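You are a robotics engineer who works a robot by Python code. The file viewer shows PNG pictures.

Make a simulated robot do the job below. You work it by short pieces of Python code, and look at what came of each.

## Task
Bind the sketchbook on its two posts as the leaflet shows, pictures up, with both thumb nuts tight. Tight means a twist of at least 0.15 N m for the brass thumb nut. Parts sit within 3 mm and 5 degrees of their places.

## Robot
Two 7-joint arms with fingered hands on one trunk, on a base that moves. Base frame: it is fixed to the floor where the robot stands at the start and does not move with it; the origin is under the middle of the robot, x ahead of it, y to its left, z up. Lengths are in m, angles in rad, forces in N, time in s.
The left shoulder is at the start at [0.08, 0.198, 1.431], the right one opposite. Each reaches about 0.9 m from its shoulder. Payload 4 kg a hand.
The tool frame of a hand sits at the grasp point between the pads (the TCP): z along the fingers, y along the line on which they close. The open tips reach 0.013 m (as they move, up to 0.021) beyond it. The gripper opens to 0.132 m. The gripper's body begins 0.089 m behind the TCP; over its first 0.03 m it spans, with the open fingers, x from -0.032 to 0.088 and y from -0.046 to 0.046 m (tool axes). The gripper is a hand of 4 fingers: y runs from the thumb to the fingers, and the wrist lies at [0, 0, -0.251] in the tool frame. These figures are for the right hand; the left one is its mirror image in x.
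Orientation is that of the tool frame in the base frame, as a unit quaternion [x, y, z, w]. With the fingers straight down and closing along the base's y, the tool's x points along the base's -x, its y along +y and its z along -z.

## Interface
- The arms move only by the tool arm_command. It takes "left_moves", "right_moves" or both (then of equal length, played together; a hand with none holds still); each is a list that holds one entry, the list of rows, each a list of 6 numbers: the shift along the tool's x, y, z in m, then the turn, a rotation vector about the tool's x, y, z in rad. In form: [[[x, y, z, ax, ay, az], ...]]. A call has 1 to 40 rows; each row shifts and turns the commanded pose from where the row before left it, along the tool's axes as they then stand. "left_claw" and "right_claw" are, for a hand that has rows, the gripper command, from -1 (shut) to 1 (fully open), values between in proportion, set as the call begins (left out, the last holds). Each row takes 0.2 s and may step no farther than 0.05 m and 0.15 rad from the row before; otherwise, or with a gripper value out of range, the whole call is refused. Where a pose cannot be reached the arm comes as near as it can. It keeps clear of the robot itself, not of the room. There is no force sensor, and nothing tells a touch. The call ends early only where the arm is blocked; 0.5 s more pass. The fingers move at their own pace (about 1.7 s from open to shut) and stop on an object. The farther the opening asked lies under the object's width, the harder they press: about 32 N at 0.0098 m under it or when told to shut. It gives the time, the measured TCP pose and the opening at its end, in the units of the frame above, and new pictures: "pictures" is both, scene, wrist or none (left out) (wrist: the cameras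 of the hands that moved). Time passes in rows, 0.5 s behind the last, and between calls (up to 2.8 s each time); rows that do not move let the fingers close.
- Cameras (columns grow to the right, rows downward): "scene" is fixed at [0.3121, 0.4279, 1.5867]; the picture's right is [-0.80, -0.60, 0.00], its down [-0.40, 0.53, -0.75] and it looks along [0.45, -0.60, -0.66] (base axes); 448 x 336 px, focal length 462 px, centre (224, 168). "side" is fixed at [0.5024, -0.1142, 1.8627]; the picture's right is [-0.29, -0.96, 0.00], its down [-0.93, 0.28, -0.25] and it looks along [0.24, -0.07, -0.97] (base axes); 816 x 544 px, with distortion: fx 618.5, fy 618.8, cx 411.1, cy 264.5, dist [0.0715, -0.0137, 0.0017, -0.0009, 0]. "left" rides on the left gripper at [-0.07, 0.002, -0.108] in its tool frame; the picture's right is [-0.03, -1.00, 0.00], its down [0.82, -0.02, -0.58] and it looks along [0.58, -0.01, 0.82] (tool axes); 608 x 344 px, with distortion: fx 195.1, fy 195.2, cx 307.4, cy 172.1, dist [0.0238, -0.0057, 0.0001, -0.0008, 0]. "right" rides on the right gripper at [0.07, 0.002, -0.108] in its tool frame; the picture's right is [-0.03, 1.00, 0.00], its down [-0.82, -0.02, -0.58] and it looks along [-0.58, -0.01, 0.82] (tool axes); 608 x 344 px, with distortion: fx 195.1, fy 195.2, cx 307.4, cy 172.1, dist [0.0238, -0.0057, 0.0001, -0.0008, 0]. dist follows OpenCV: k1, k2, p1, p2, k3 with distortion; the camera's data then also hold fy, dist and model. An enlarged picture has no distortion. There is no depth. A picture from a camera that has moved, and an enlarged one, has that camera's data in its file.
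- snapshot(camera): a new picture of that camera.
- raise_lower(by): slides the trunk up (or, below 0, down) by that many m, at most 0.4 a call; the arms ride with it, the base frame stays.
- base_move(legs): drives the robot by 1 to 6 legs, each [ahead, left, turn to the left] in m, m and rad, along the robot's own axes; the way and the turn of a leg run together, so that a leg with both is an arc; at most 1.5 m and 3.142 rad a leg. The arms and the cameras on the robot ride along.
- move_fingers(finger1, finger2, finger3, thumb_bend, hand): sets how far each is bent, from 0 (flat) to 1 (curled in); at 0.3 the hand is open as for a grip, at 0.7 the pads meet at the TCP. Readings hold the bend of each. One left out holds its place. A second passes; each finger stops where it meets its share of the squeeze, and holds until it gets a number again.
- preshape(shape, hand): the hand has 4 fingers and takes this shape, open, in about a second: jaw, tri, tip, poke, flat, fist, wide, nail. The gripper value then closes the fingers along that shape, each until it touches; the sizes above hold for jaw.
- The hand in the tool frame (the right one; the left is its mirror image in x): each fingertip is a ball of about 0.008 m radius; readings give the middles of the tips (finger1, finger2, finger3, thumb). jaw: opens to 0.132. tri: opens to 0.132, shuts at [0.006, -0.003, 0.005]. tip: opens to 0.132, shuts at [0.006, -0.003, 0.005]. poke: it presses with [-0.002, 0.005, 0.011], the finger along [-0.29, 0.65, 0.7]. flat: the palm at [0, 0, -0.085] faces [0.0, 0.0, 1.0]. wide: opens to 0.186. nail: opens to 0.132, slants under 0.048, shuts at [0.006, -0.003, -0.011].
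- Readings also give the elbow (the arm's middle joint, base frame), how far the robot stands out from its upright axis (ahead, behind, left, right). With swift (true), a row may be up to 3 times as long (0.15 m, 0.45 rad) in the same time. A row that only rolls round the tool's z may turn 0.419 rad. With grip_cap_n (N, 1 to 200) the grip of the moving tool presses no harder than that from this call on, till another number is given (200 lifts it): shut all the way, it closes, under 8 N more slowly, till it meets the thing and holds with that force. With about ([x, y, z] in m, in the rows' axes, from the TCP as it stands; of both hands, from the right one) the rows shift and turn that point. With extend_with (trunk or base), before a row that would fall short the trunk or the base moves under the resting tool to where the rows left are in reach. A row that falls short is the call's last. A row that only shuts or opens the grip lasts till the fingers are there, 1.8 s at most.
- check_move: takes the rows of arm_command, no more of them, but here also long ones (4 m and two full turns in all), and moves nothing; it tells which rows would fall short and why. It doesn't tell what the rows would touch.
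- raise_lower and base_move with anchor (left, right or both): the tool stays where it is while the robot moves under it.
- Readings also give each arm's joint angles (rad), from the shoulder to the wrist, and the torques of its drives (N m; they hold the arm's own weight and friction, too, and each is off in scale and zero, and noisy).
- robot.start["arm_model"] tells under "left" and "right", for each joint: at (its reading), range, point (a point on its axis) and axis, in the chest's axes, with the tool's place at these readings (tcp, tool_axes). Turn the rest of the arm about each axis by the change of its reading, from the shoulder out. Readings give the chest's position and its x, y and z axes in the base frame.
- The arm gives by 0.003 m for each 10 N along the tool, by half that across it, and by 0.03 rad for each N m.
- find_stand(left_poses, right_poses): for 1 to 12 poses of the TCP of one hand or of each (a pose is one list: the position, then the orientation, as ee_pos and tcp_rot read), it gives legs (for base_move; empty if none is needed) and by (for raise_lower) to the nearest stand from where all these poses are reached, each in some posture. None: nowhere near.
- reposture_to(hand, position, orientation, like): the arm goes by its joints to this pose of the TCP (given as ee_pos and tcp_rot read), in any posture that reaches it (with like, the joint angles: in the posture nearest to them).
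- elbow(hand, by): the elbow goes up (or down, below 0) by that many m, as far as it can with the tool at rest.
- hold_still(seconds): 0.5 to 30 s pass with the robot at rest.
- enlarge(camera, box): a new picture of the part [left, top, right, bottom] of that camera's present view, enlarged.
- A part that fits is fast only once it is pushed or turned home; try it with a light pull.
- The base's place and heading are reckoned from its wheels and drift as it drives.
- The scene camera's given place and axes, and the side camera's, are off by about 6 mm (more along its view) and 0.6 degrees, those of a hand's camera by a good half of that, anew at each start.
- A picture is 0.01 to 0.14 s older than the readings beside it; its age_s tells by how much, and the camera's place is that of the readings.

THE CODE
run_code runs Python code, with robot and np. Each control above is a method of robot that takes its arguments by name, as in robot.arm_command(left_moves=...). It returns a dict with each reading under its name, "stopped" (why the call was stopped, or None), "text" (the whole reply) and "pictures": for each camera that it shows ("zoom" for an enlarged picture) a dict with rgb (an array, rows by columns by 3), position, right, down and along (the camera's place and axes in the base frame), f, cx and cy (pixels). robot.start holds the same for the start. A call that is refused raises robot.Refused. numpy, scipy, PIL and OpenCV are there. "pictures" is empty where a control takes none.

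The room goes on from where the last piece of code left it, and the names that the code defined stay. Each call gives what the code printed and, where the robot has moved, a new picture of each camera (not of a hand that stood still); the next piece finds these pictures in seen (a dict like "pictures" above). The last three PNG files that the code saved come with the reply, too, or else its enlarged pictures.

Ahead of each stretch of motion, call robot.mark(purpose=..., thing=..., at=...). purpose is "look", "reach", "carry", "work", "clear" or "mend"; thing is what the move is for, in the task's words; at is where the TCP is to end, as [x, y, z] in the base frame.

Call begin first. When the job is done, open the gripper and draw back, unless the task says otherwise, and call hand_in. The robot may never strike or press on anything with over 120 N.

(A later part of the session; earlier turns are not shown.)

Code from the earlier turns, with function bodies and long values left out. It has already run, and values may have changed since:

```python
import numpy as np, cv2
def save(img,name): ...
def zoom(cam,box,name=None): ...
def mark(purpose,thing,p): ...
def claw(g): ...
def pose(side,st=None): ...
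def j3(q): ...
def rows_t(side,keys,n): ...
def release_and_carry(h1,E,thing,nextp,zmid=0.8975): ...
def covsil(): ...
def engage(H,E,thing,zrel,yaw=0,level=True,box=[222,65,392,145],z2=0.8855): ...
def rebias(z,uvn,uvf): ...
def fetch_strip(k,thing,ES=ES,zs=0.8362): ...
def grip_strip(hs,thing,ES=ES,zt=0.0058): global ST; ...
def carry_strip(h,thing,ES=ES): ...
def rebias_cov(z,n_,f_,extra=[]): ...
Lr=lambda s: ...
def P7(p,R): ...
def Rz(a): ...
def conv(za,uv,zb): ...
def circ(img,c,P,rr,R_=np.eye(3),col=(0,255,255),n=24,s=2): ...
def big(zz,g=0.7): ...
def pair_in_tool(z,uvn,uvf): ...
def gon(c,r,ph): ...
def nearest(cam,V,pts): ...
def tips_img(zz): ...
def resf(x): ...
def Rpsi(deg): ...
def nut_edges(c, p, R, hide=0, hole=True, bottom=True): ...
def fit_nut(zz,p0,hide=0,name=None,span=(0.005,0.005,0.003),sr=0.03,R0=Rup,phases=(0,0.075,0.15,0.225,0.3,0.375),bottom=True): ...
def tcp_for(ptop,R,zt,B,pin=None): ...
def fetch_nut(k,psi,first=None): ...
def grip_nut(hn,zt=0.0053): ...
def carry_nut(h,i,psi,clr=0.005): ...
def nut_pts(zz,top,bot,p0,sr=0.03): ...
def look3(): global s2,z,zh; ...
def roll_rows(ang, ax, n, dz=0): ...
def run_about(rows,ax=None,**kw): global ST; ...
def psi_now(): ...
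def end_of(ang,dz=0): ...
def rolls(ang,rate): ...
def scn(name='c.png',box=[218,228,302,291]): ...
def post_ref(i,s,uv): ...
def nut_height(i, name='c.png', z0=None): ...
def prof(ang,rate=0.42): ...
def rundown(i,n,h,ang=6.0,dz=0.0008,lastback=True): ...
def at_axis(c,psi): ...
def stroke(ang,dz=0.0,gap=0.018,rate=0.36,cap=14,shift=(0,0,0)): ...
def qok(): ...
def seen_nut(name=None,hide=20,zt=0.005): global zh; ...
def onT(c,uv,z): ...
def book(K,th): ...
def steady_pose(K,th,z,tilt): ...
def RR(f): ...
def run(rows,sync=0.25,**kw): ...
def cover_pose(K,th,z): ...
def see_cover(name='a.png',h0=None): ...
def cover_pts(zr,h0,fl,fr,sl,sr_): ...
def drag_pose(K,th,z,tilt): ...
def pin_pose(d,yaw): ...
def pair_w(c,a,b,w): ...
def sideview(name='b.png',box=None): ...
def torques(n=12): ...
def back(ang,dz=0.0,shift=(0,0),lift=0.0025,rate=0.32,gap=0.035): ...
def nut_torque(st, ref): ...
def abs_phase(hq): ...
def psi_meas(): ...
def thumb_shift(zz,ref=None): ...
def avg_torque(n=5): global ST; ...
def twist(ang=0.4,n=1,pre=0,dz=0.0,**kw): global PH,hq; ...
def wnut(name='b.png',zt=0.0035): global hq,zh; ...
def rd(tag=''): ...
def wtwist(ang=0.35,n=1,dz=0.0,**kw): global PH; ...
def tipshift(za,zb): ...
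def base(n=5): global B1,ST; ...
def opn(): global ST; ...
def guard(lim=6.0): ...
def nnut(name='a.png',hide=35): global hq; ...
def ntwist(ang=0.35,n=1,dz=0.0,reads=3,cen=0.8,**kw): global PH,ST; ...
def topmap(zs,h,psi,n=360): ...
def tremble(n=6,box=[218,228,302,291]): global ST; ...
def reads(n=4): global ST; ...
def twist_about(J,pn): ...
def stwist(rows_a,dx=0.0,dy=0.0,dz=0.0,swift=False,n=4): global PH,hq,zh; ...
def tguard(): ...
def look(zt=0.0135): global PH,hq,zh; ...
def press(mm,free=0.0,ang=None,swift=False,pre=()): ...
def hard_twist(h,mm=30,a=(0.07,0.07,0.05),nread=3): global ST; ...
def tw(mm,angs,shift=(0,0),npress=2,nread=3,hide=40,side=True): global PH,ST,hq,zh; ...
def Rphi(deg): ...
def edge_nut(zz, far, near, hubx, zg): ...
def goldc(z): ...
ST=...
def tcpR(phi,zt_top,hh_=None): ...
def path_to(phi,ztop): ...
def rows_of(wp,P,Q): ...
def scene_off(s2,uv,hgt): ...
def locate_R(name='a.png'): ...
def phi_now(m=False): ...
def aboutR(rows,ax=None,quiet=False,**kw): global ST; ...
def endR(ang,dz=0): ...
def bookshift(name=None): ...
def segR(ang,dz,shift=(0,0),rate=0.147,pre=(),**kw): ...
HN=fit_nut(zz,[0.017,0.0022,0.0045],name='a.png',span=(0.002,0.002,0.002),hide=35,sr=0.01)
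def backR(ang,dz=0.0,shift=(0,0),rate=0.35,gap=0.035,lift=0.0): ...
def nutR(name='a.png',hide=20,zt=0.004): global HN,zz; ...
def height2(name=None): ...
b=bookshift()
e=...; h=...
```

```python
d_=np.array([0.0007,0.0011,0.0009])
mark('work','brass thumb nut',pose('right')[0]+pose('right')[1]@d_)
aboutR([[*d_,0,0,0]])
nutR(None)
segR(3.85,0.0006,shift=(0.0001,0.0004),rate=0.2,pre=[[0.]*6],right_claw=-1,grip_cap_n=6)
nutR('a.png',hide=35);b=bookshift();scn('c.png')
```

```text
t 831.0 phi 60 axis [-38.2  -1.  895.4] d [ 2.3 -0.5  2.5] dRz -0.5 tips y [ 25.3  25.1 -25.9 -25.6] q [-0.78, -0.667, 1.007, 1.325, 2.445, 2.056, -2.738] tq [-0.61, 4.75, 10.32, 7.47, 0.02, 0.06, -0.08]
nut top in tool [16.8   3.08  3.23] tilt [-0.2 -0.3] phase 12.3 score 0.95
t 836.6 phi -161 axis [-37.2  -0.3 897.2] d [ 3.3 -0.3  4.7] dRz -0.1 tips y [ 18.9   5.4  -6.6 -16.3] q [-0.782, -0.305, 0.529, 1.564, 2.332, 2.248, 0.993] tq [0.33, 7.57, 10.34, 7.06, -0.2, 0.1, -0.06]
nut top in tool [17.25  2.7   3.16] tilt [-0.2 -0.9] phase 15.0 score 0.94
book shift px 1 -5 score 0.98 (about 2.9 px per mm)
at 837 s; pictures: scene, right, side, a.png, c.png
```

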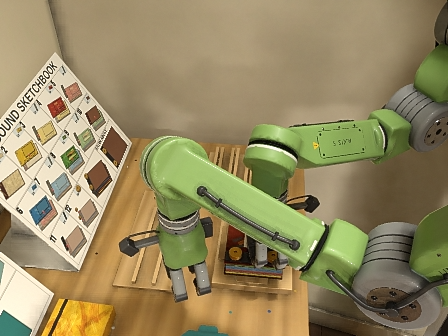

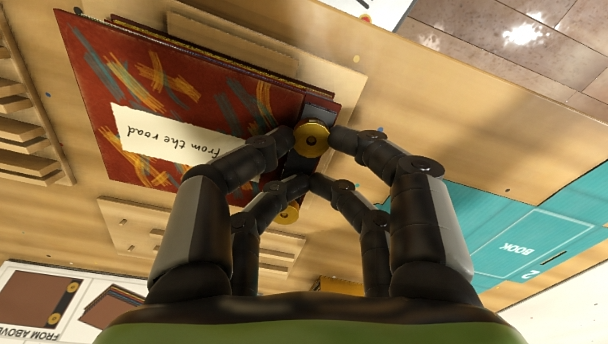

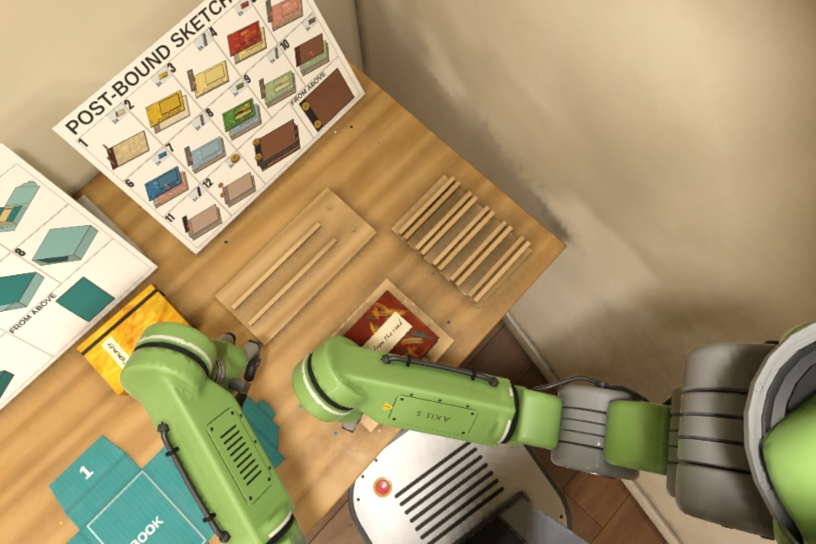

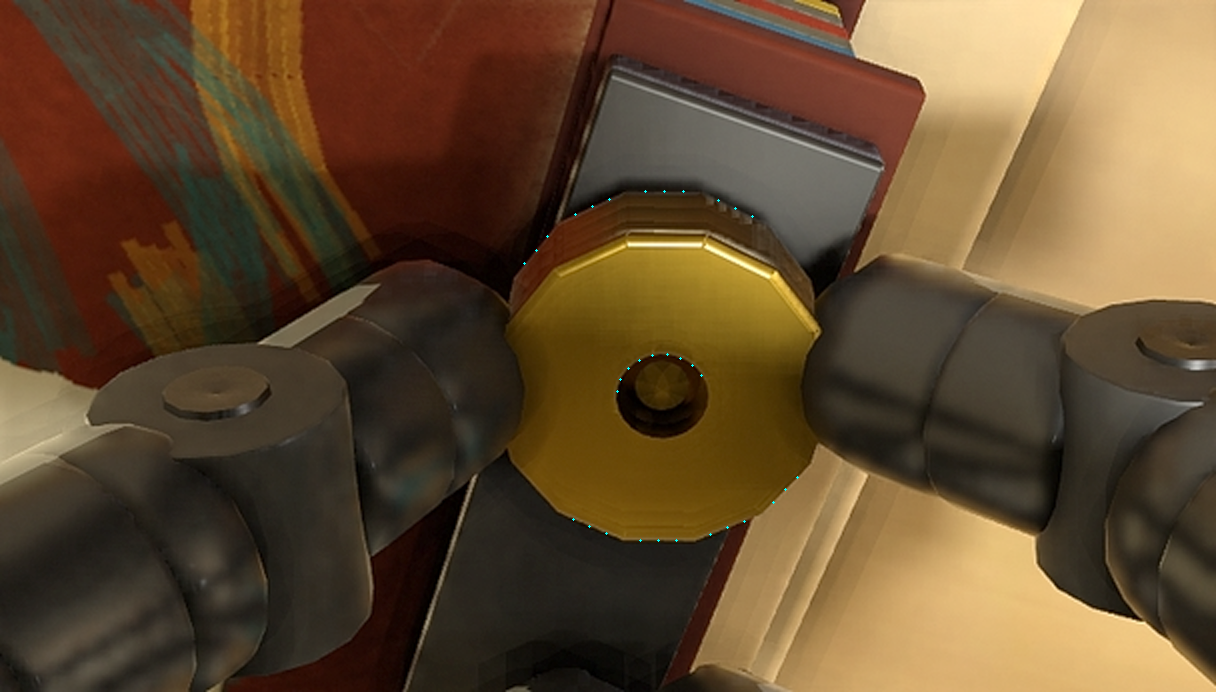

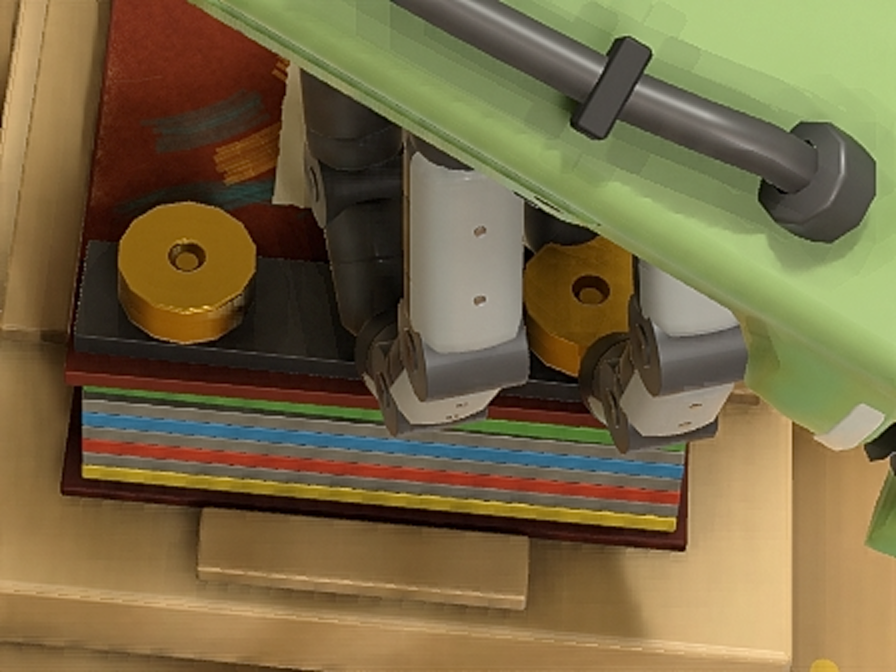

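```python
import io,contextlib
def nphase(): return np.degrees(np.arctan2(HN[1][1,0],HN[1][0,0]))%(360/14)
def dph(a,b): return (a-b+180/14)%(360/14)-180/14
ph0=nphase();b0=bookshift()
for k in range(5):
    if phi_now()%360<112: break
    segR(0.36,0.00006,rate=0.13)
    nutR('a.png',hide=35);b=bookshift()
    if abs(dph(nphase(),ph0))>3 or abs(b[0]-b0[0])>2 or abs(b[1]-b0[1])>3 or ST['right_joint torques'][6]>0.03: break
scn('c.png')
```

```text
book shift px 1 -5 score 0.98 (about 2.9 px per mm)
t 837.8 phi 179 axis [-39.1  -1.3 898. ] d [ 1.4 -1.3  5.7] dRz -0.3 tips y [ 18.9   5.4  -6.6 -16.3] q [-0.766, -0.3, 0.49, 1.607, 2.325, 2.258, 1.332] tq [0.36, 8.14, 10.07, 7.32, 0.19, 0.21, -0.01]
nut top in tool [16.96  2.77  3.83] tilt [-0.1 -0.6] phase 14.0 score 0.93
book shift px 1 -5 score 0.97 (about 2.9 px per mm)
t 838.9 phi 158 axis [-36.6  -1.2 896.6] d [ 3.8 -1.3  4.3] dRz -0.3 tips y [ 18.9   5.4  -6.6 -16.3] q [-0.752, -0.293, 0.454, 1.648, 2.316, 2.274, 1.67] tq [-0.43, 7.61, 9.79, 7.37, 0.14, 0.33, -0.07]
nut top in tool [16.96  2.83  3.9 ] tilt [-0.2 -0.6] phase 13.7 score 0.96
book shift px 1 -5 score 0.96 (about 2.9 px per mm)
t 840.2 phi 138 axis [-38.2  -1.3 896.5] d [ 2.2 -1.4  4.3] dRz -0.3 tips y [ 18.9   5.4  -6.6 -16.3] q [-0.742, -0.291, 0.415, 1.688, 2.309, 2.286, 2.011] tq [0.24, 7.47, 9.93, 7.1, -0.26, 0.1, -0.11]
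nut top in tool [17.31  2.92  3.78] tilt [-0.4 -0.7] phase 12.5 score 0.94
book shift px 0 -5 score 0.93 (about 2.9 px per mm)
t 841.5 phi 117 axis [-37.4  -1.5 895.1] d [ 2.9 -1.5  3.1] dRz -0.5 tips y [ 16.7   3.5  -3.1 -13.2] q [-0.742, -0.29, 0.375, 1.731, 2.306, 2.29, 2.37] tq [0.2, 6.95, 8.86, 6.6, 0.17, 0.18, -0.13]
nut top in tool [17.4   2.81  2.98] tilt [-0.3 -0.5] phase 4.4 score 0.93
book shift px -1 -5 score 0.90 (about 2.9 px per mm)
at 841 s; pictures: scene, right, side, a.png, c.png
```

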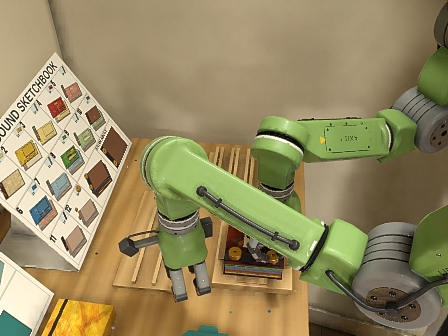

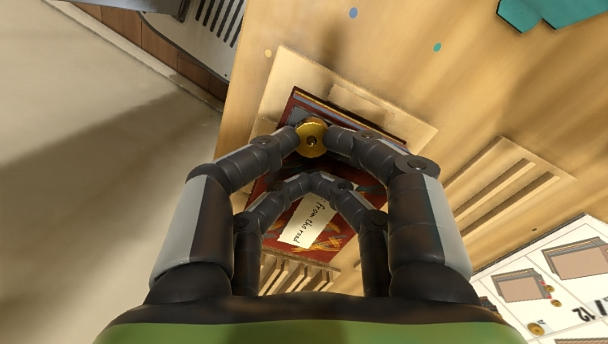

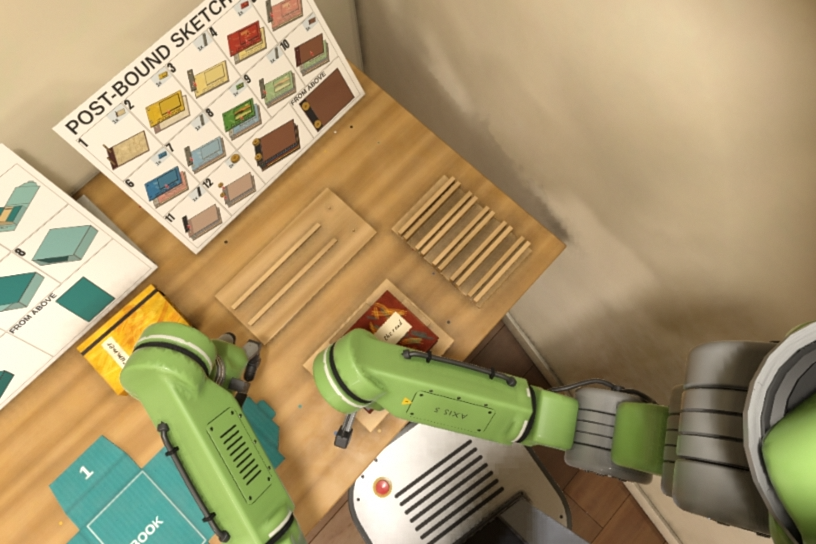

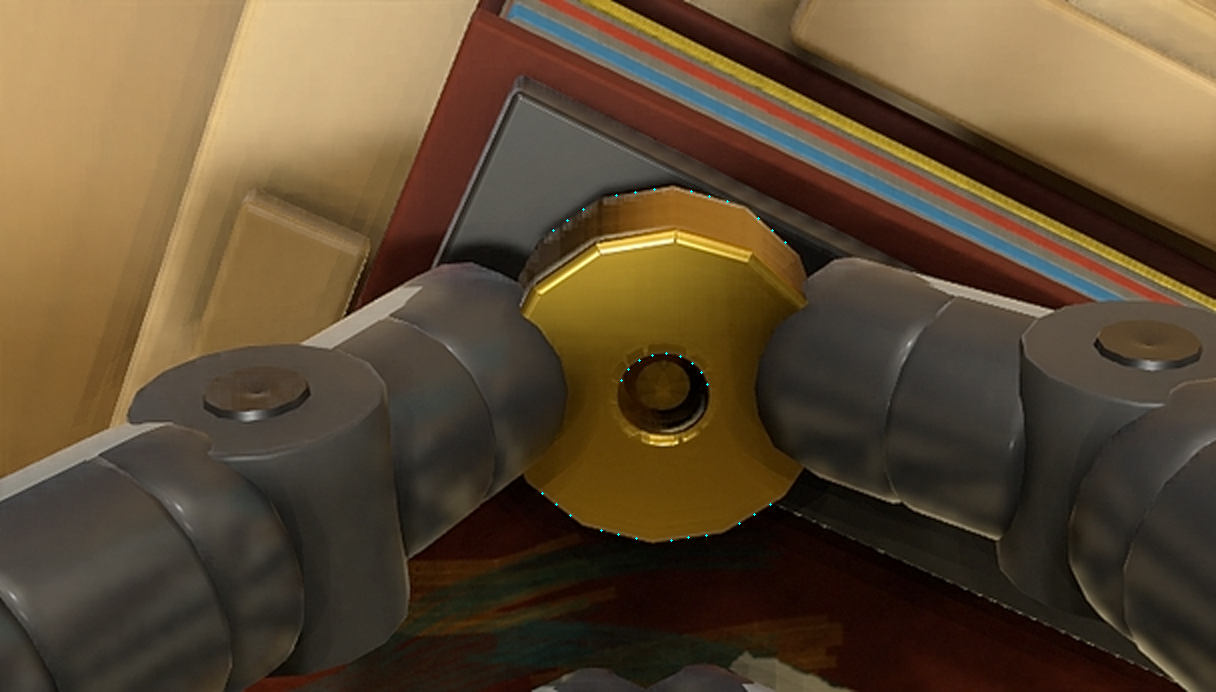

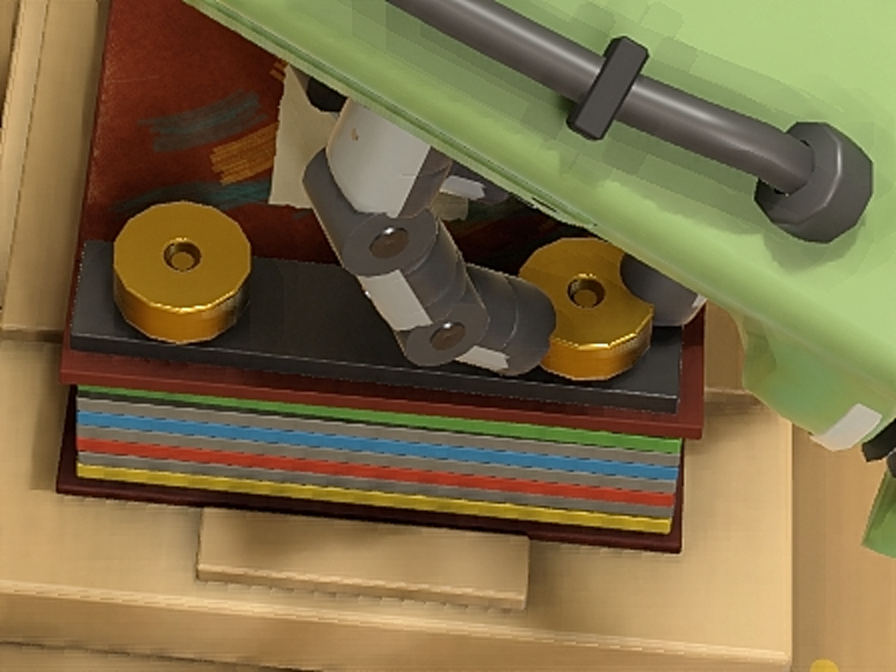

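```python
print({k:v for k,v in ST.items() if k not in('pictures','text')})
for i in range(4):
    r=robot.snapshot(camera='right');print(r.get('right_joint torques'),r.get('clock'))
```

```text
{'stopped': None, 'clock': 841.5, 'left_ee_pos': [0.6319, 0.112, 0.9461], 'left_tcp_rot': [-0.466, 0.885, 0.001, 0.001], 'left_finger_gap': 0.0123, 'left_shape': 'nail', 'left_bend': [0.72, 0.72, 0.72, 0.57], 'left_fingertips': [[-0.0184, 0.0138, -0.0109], [0.0184, 0.0142, -0.011], [0.0176, -0.0135, -0.011], [-0.0182, -0.0136, -0.0116]], 'left_joint angles': [-0.098, -0.372, 0.759, 1.508, 2.208, 2.428, -1.747], 'left_joint torques': [0.18, 7.14, 11.32, 6.43, -0.05, -0.06, -0.06], 'left_elbow': [0.3377, 0.0446, 1.1337], 'right_ee_pos': [0.5771, -0.0704, 0.8952], 'right_tcp_rot': [0.286, 0.958, -0.002, 0.001], 'right_finger_gap': 0.0091, 'right_shape': 'jaw', 'right_bend': [0.66, 0.72, 0.72, 0.66], 'right_fingertips': [[0.0175, 0.0167, 0.0036], [-0.0178, 0.0035, 0.0048], [-0.0179, -0.0031, 0.0035], [0.0194, -0.0132, 0.0041]], 'right_joint angles': [-0.742, -0.29, 0.375, 1.731, 2.306, 2.29, 2.37], 'right_joint torques': [0.2, 6.95, 8.86, 6.6, 0.17, 0.18, -0.13], 'right_elbow': [0.4243, -0.3307, 1.1062], "right joints allow a turn about the tool's z of": [0.698, -5.585], 'trunk travel left (down, up)': [-0.841, -0.001], 'robot x, y, heading': [0.2842, -0.1744, 0.314], 'stands out': [0.496, 0.275, 0.275, 0.308], 'chest position': [0.2885, -0.1735, 1.4322], 'chest axes': [[0.9513, 0.3082, -0.0012], [-0.3082, 0.9513, -0.0004], [0.001, 0.0008, 1.0]]}
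None None
None None
None None
None None
at 841 s; pictures: none, as the robot has not moved
```

```python
ang=np.radians(243+12);A=prof(-ang,0.35);R=pose('right')[1];rows=[[0.]*6]
n=len(A);dzs=np.zeros(n);dzs[0]=-0.002;dzs[-2]=0.001;dzs[-1]=0.0015
for k,a in enumerate(A):
    d_=R.T@np.array([-0.0003/n,-0.0004/n,-dzs[k]]);rows.append([*d_,0,0,a]);R=R@Rz(a)
rows.append([0,0,0.0015,0,0,0])
mark('reach','brass thumb nut',endR(-ang,0.002))
aboutR(rows,swift=True,right_claw=claw(0.035))
nutR('a.png',zt=0.002);bookshift();scn('c.png')
```

```text
t 846.1 phi 12 axis [-36.8  -1.5 892.9] d [ 4.  -1.1  2.9] dRz -0.0 tips y [ 24.9  25.9 -25.1 -25.4] q [-0.826, -0.607, 0.904, 1.395, 2.428, 2.093, -1.88] tq [-0.57, 5.0, 10.34, 7.38, -0.08, 0.26, -0.06]
nut top in tool [17.88  2.09  1.54] tilt [ 0.1 -0.2] phase 7.2 score 0.94
book shift px -2 -6 score 0.94 (about 2.9 px per mm)
at 846 s; pictures: scene, right, side, a.png, c.png
```

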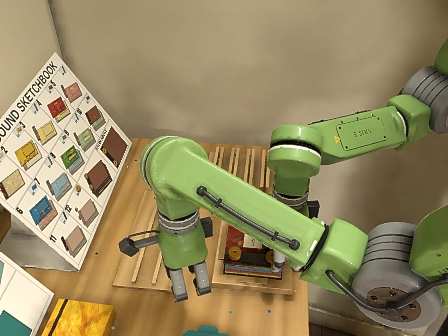

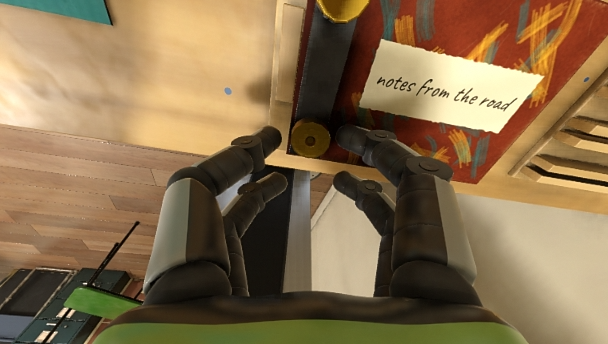

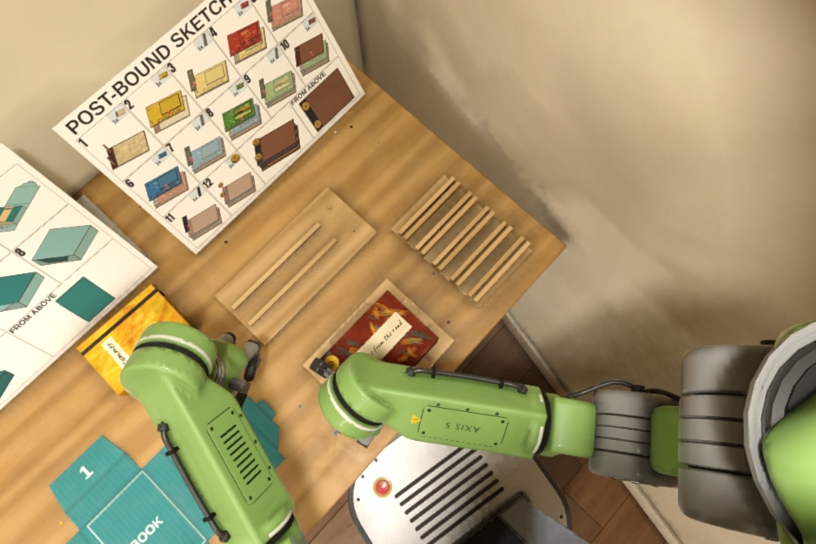

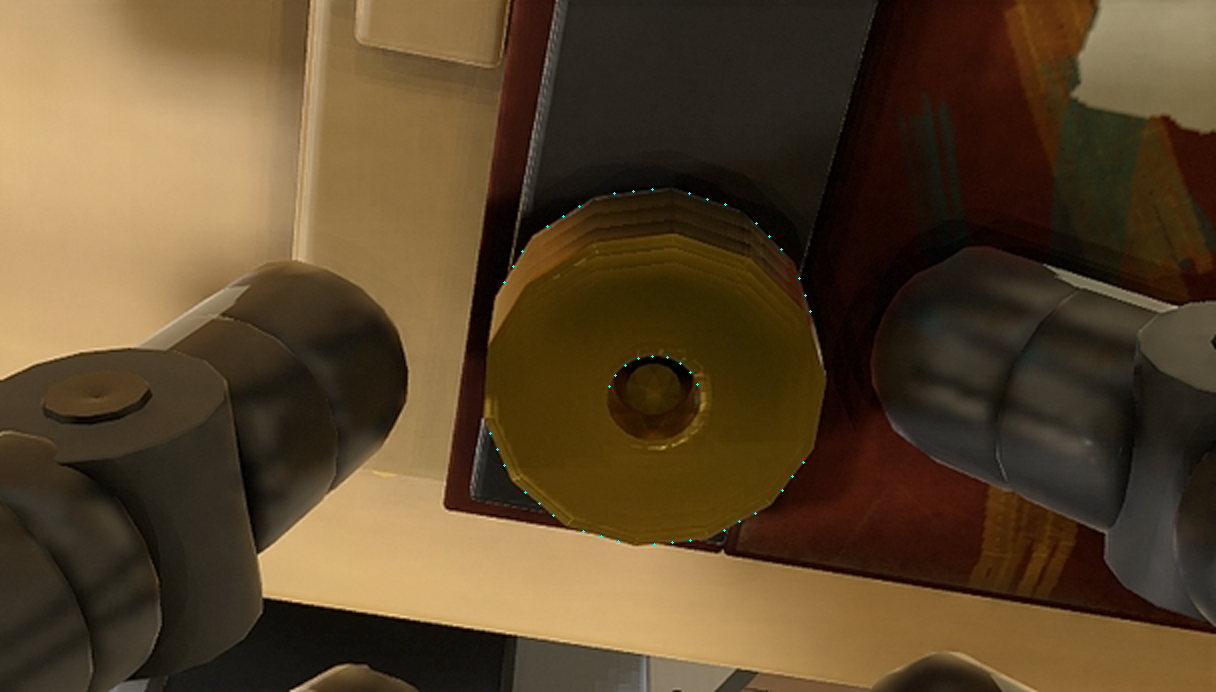

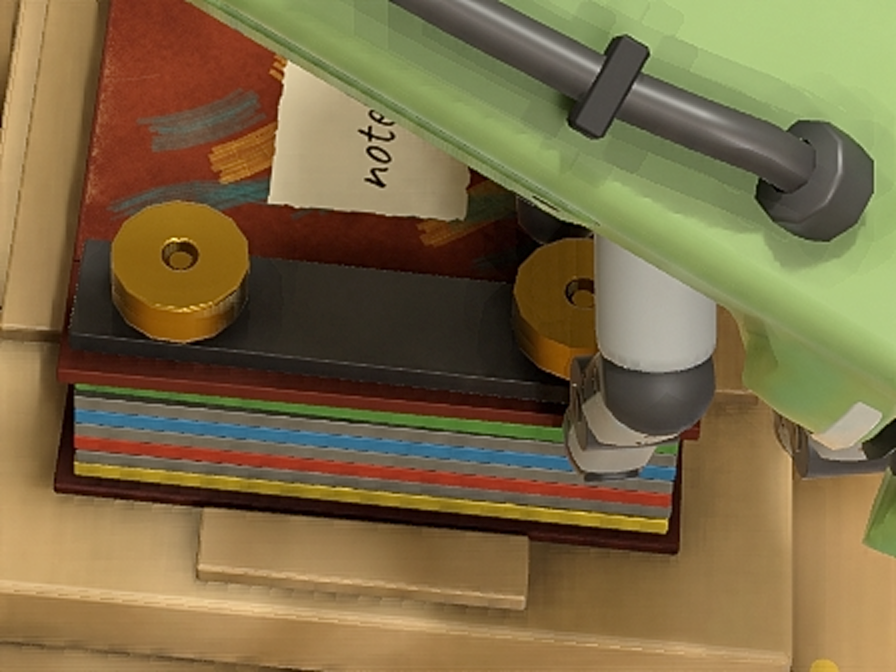

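```python
mark('work','brass thumb nut',pose('right')[0]-[0,0,0.0018])
aboutR([[0.0002,0,0.0018,0,0,0]])
nutR(None,zt=0.0)
sd0=zoom('side',[290,260,470,440])
aboutR([[0.]*6],right_claw=-1,grip_cap_n=24)
print(np.array(ST['right_fingertips'])*1000,ST['right_bend'])
nutR('a.png',hide=35,zt=0.0);bookshift();scn('c.png')
```

```text
t 846.5 phi 12 axis [-37.9  -0.3 893.2] d [2.7 0.1 5. ] dRz -0.1 tips y [ 24.9  25.9 -25.1 -25.4] q [-0.826, -0.606, 0.899, 1.393, 2.429, 2.087, -1.874] tq [0.07, 5.85, 10.12, 6.62, 0.03, 0.08, -0.07]
nut top in tool [18.22  1.91  0.17] tilt [ 0.  -0.2] phase 7.4 score 0.92
t 847.6 phi 12 axis [-37.6  -0.3 893.2] d [3.  0.2 5. ] dRz -0.1 tips y [ 20.1   9.3 -12.  -18.6] q [-0.826, -0.606, 0.901, 1.395, 2.429, 2.087, -1.874] tq [0.1, 5.42, 9.93, 7.18, -0.03, 0.22, -0.09]
[[ 18.   20.1   6.8]
 [-17.7   9.3   5.6]
 [-18.1 -12.    5.3]
 [ 18.4 -18.6   6.2]] [0.62, 0.69, 0.68, 0.64]
nut top in tool [18.03  1.92  0.27] tilt [-0.  -0.2] phase 7.3 score 0.91
book shift px -2 -6 score 0.94 (about 2.9 px per mm)
at 848 s; pictures: scene, right, side, a.png, c.png
```

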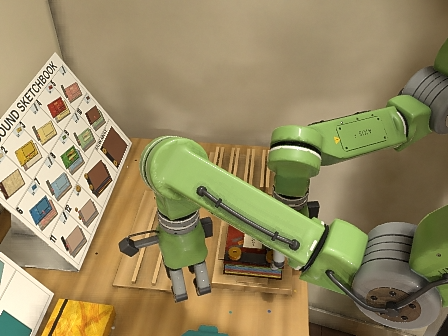

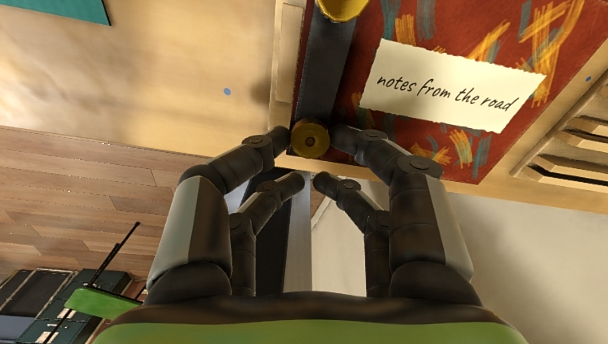

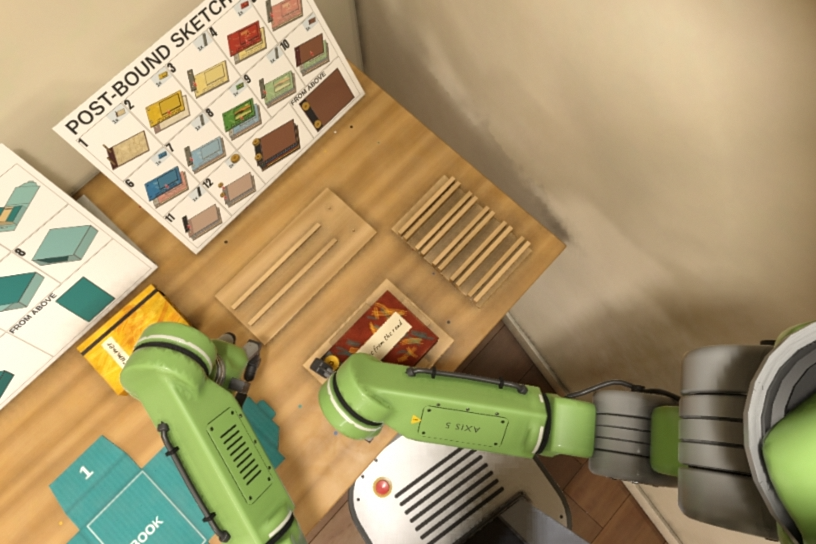

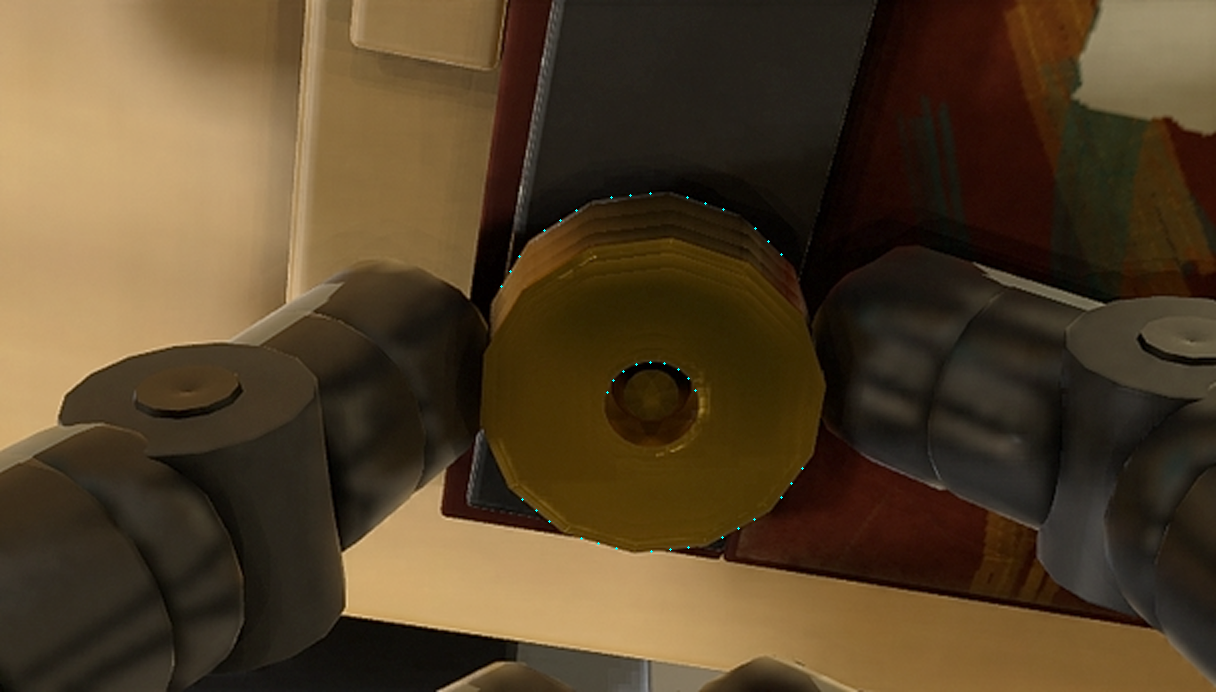

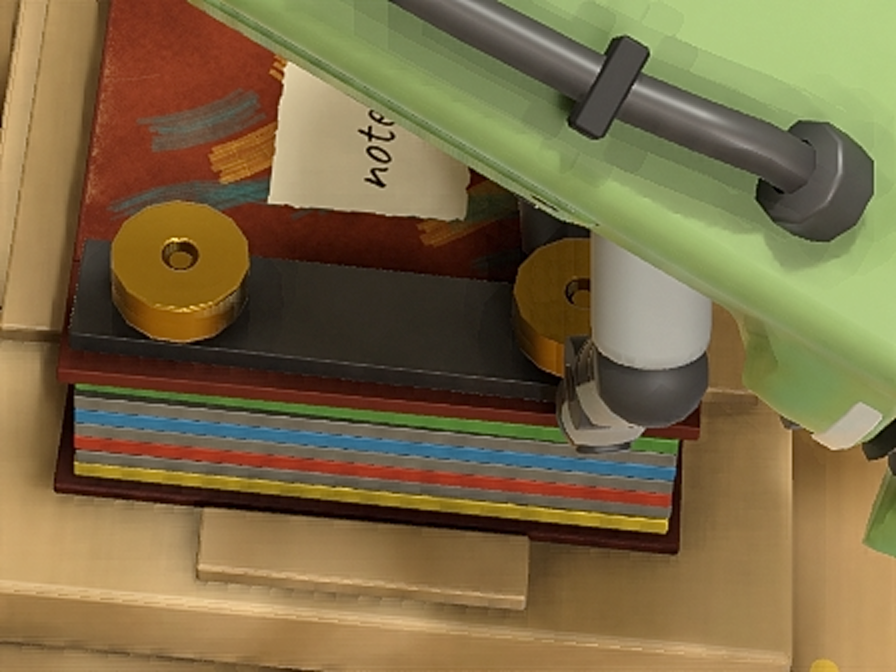

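```python
def farshift(name=None):
    s=zoom('side',[290,260,470,440]);k=s['rgb'].shape[1]/180
    if name: save(big(s,0.6),name)
    g=lambda z:cv2.GaussianBlur(z['rgb'].astype(np.float32),(0,0),1.0)
    a=[int(v*k) for v in(385-290,300-260,420-290,326-260)];m=int(12*k)
    T=g(sd0)[a[1]:a[3],a[0]:a[2]];res=cv2.matchTemplate(g(s)[a[1]-m:a[3]+m,a[0]-m:a[2]+m],T,cv2.TM_CCOEFF_NORMED);_,mx,_,l=cv2.minMaxLoc(res)
    d=(np.array(l)-m)/k*1.6;print('far end shift mm',d.round(1),'score %.2f'%mx);return d
AXT=np.array([0.0184,0.0008,0])
def tw(a,pre=(),dz=0.0,**kw):
    rows=[list(r) for r in pre]+[[0,0,dz/2,0,0,a/2]]*2
    mark('work','brass thumb nut',endR(a));aboutR(rows,ax=AXT,**kw)
    print(' tips',(np.array(ST['right_fingertips'])*1000)[[0,3]].round(1).tolist())
    nutR('a.png',hide=35,zt=0.0);b=bookshift();d=farshift('b.png');return ST['right_joint torques'][6],b,d
farshift()
for k in range(3):
    t,b,d=tw(0.07,pre=[[0.]*6]*2 if k==0 else ())
    if t>0.15 or np.linalg.norm(d)>5 or abs(b[0])>7 or not -10<b[1]<4: break
scn('c.png')
```

```text
far end shift mm [0. 0.] score 1.00
t 848.8 phi 8 axis [-36.3  -0.5 892.6] d [ 3.6 -0.5  4.3] dRz -0.3 tips y [ 14.2   2.1  -4.1 -13.7] q [-0.831, -0.6, 0.888, 1.401, 2.428, 2.086, -1.798] tq [-0.74, 6.44, 10.85, 7.51, 0.03, 0.24, -0.1]
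 tips [[18.6, 14.2, 4.0], [18.6, -13.7, 3.4]]
nut top in tool [18.2   1.53 -0.15] tilt [-0.  -0.3] phase 14.9 score 0.88
book shift px -3 -6 score 0.89 (about 2.9 px per mm)
far end shift mm [0. 0.] score 1.00
t 849.6 phi 4 axis [-36.2  -1.6 893.3] d [ 3.7 -1.6  5.1] dRz -0.4 tips y [ 14.2   2.1  -4.1 -13.7] q [-0.831, -0.592, 0.883, 1.403, 2.424, 2.1, -1.735] tq [0.25, 6.65, 10.92, 7.81, -0.05, 0.24, -0.11]
 tips [[18.6, 14.2, 4.0], [18.6, -13.7, 3.4]]
nut top in tool [18.22  1.49 -0.02] tilt [ 0.1 -0.3] phase 15.1 score 0.89
book shift px -3 -7 score 0.89 (about 2.9 px per mm)
far end shift mm [0. 0.] score 1.00
t 850.5 phi -0 axis [-36.   -1.3 893.9] d [ 3.8 -1.4  5.6] dRz -0.3 tips y [ 14.2   2.1  -4.1 -12.7] q [-0.834, -0.581, 0.871, 1.405, 2.424, 2.096, -1.66] tq [0.14, 5.68, 10.55, 7.6, -0.08, 0.02, -0.04]
 tips [[18.6, 14.2, 4.0], [17.8, -12.7, 3.8]]
nut top in tool [18.12  1.52 -0.2 ] tilt [ 0.3 -0.2] phase 14.8 score 0.90
book shift px -6 -7 score 0.88 (about 2.9 px per mm)
far end shift mm [-0.4  0. ] score 1.00
at 851 s; pictures: scene, right, side, a.png, b.png, c.png
```

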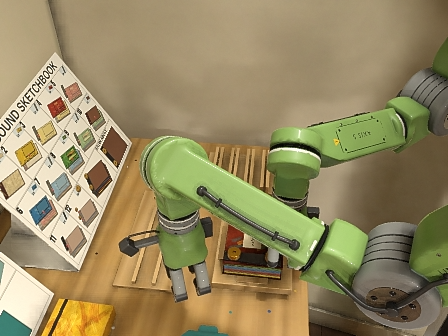

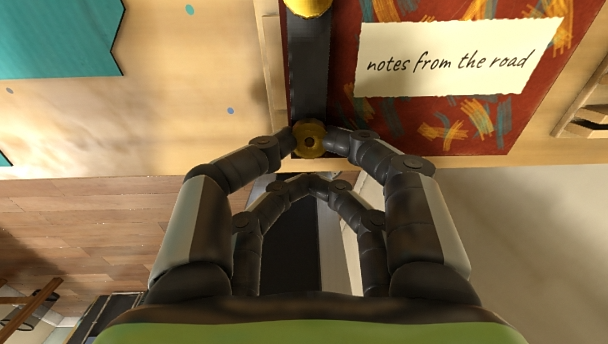

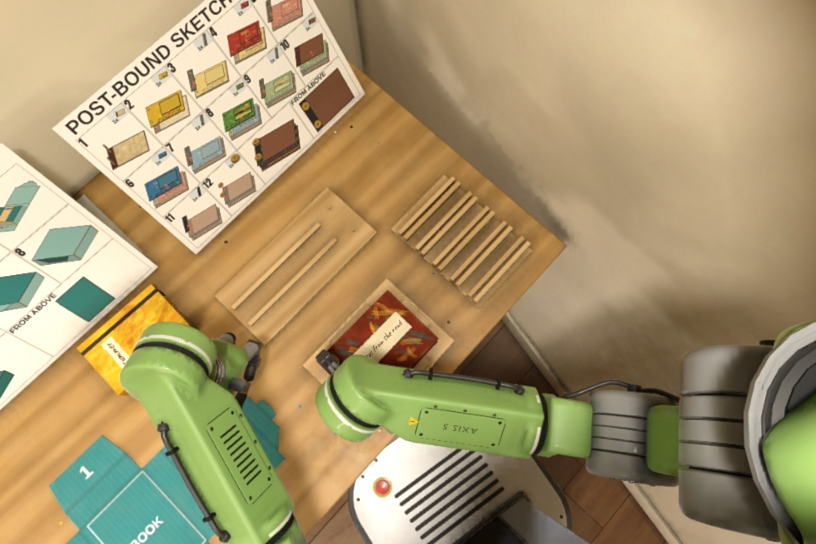

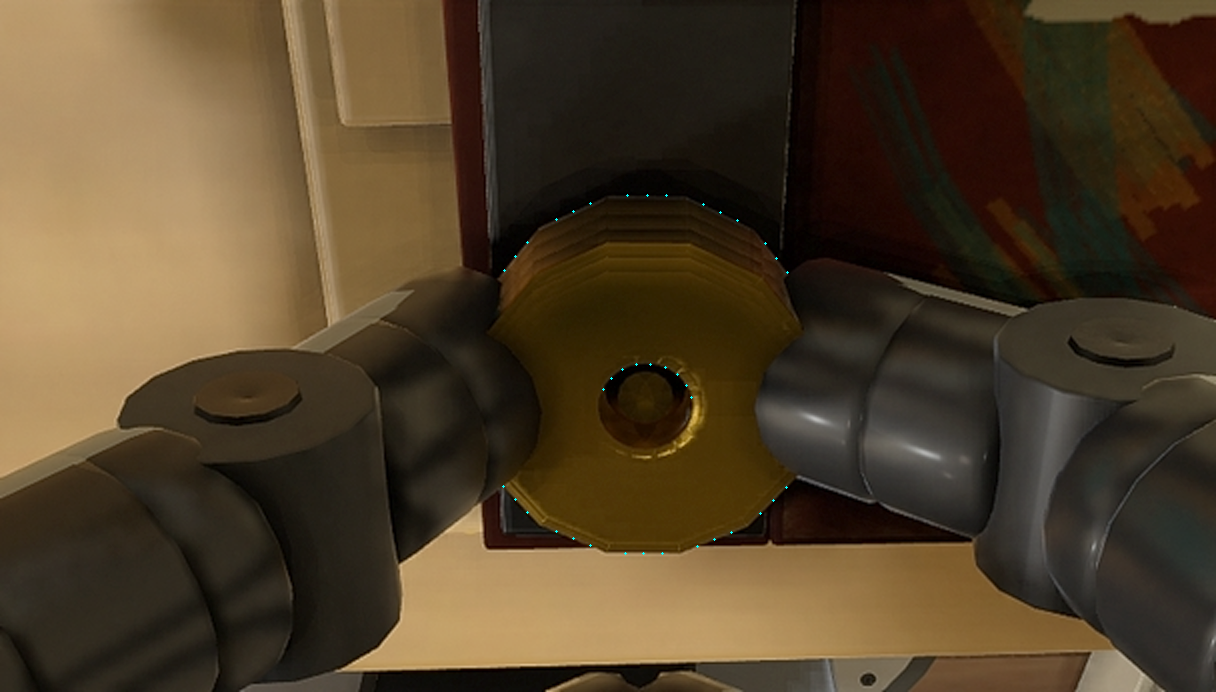

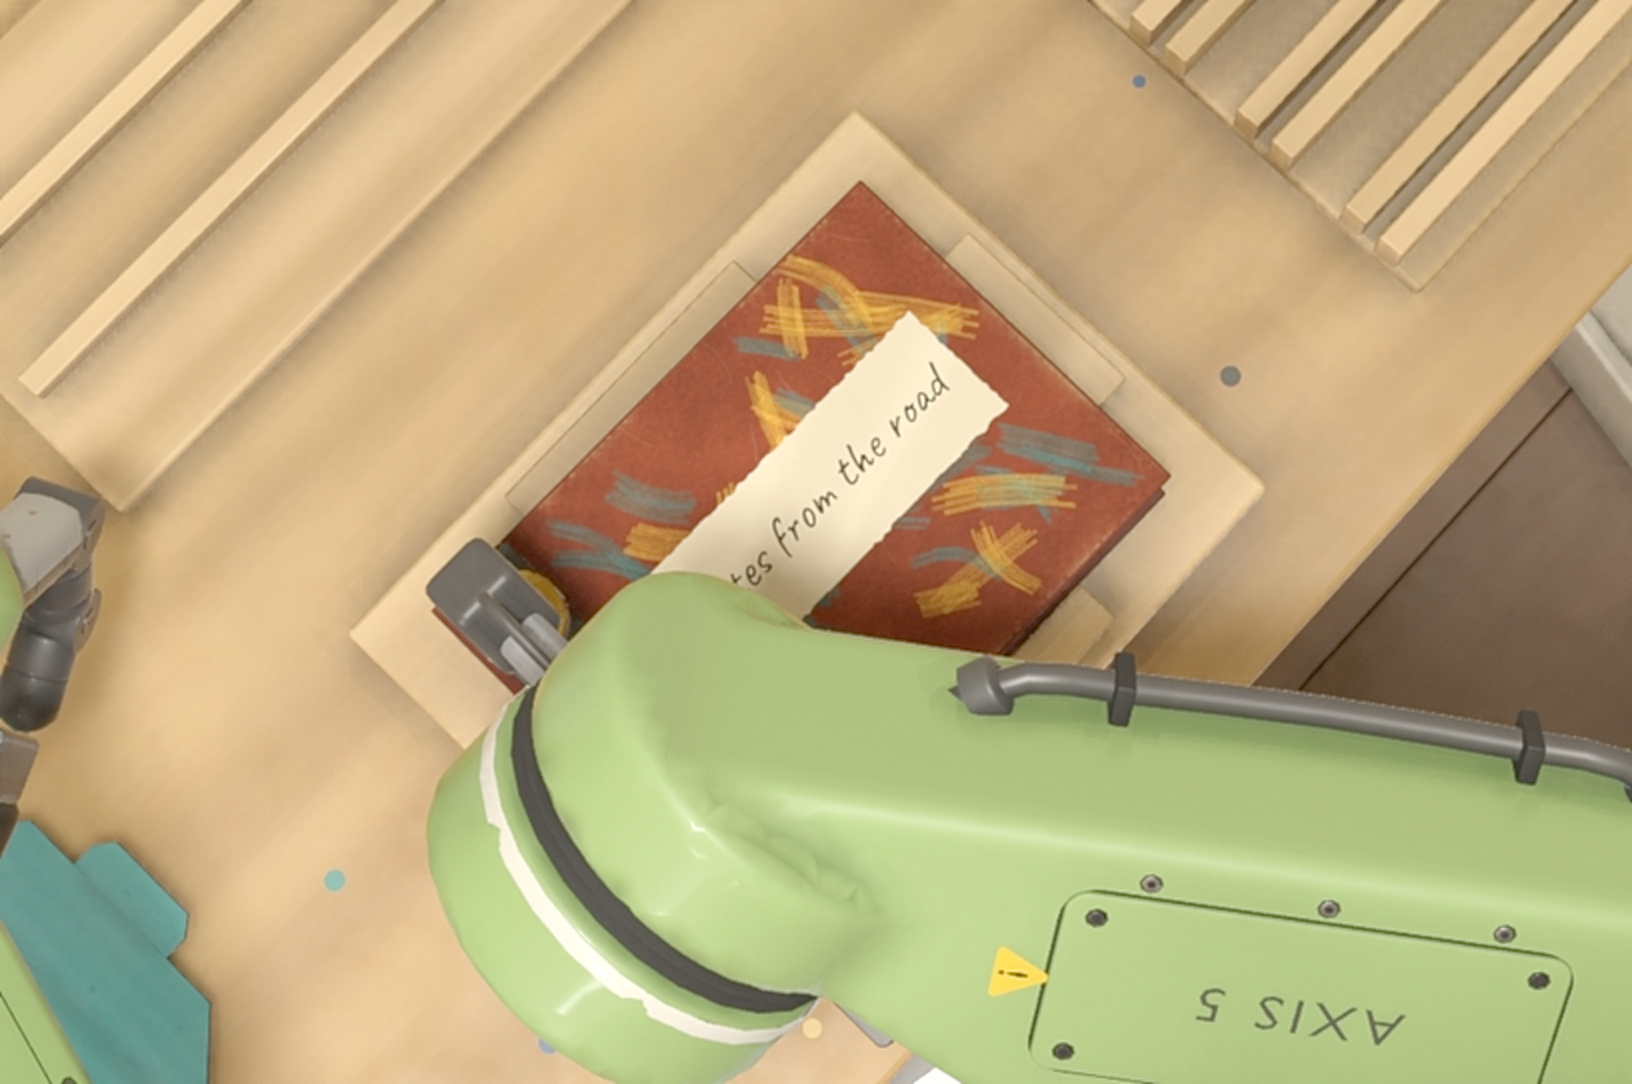

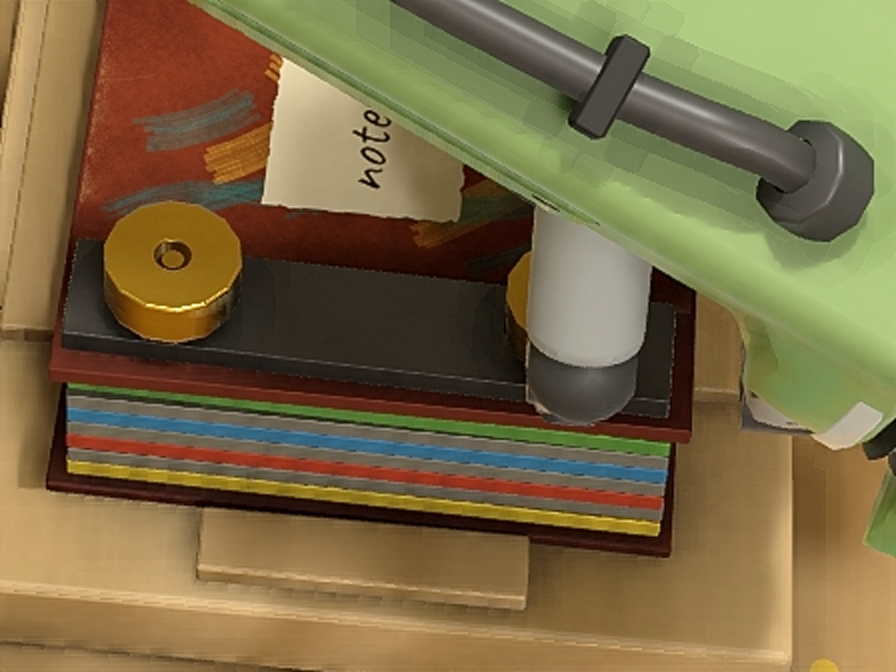

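```python
def tw(a,pre=(),dz=0.0,shift=(0,0),n=2,**kw):
    d_=pose('right')[1].T@np.array([shift[0],shift[1],-dz])/n
    rows=[list(r) for r in pre]+[[*d_,0,0,a/n]]*n
    mark('work','brass thumb nut',endR(a));aboutR(rows,ax=AXT,**kw)
    print(' tips',(np.array(ST['right_fingertips'])*1000)[[0,3]].round(1).tolist())
    nutR('a.png',hide=35,zt=0.0);b=bookshift();d=farshift();return ST['right_joint torques'][6],b,d
ph0=nphase()
for k in range(3):
    t,b,d=tw(0.10,shift=(-0.0005,0.0002))
    if t>0.08 or np.linalg.norm(d)>5 or abs(b[0])>8 or not -10<b[1]<4 or abs(dph(nphase(),ph0))>4: break
scn('c.png')
```

```text
t 851.3 phi -6 axis [-35.4   0.  891.8] d [ 4.9 -0.3  3.5] dRz -0.2 tips y [ 14.2   2.1  -4.1 -13.1] q [-0.843, -0.572, 0.859, 1.412, 2.419, 2.103, -1.557] tq [-0.59, 4.73, 9.73, 7.12, -0.09, 0.38, -0.06]
 tips [[18.6, 14.2, 4.0], [18.9, -13.1, 4.2]]
nut top in tool [18.34  1.43 -0.29] tilt [ 0.2 -0.2] phase 15.5 score 0.92
book shift px -5 -6 score 0.87 (about 2.9 px per mm)
far end shift mm [-0.4  0.4] score 0.99
t 851.9 phi -12 axis [-37.3   0.6 891.9] d [3.6 0.1 3.7] dRz -0.2 tips y [ 14.2   2.1  -4.1 -13.1] q [-0.85, -0.562, 0.846, 1.417, 2.416, 2.114, -1.457] tq [0.26, 6.45, 10.29, 7.05, -0.06, 0.25, -0.03]
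 tips [[18.6, 14.2, 4.0], [18.9, -13.1, 4.2]]
nut top in tool [18.24  1.49 -0.14] tilt [ 0.3 -0.1] phase 15.8 score 0.88
book shift px 0 -2 score 0.90 (about 2.9 px per mm)
far end shift mm [-0.7  0.7] score 0.99
t 852.7 phi -17 axis [-37.9   0.4 894. ] d [ 3.5 -0.4  5.7] dRz -0.1 tips y [ 12.9   3.   -3.7 -13.1] q [-0.853, -0.555, 0.836, 1.429, 2.41, 2.119, -1.358] tq [-0.05, 5.07, 9.77, 6.23, -0.17, 0.31, -0.08]
 tips [[18.4, 12.9, 3.6], [18.9, -13.1, 4.2]]
nut top in tool [18.34  1.42  1.43] tilt [ 0.1 -0.6] phase 20.9 score 0.90
book shift px 0 -2 score 0.91 (about 2.9 px per mm)
far end shift mm [-0.7  0.7] score 0.99
at 853 s; pictures: scene, right, side, a.png, c.png
```

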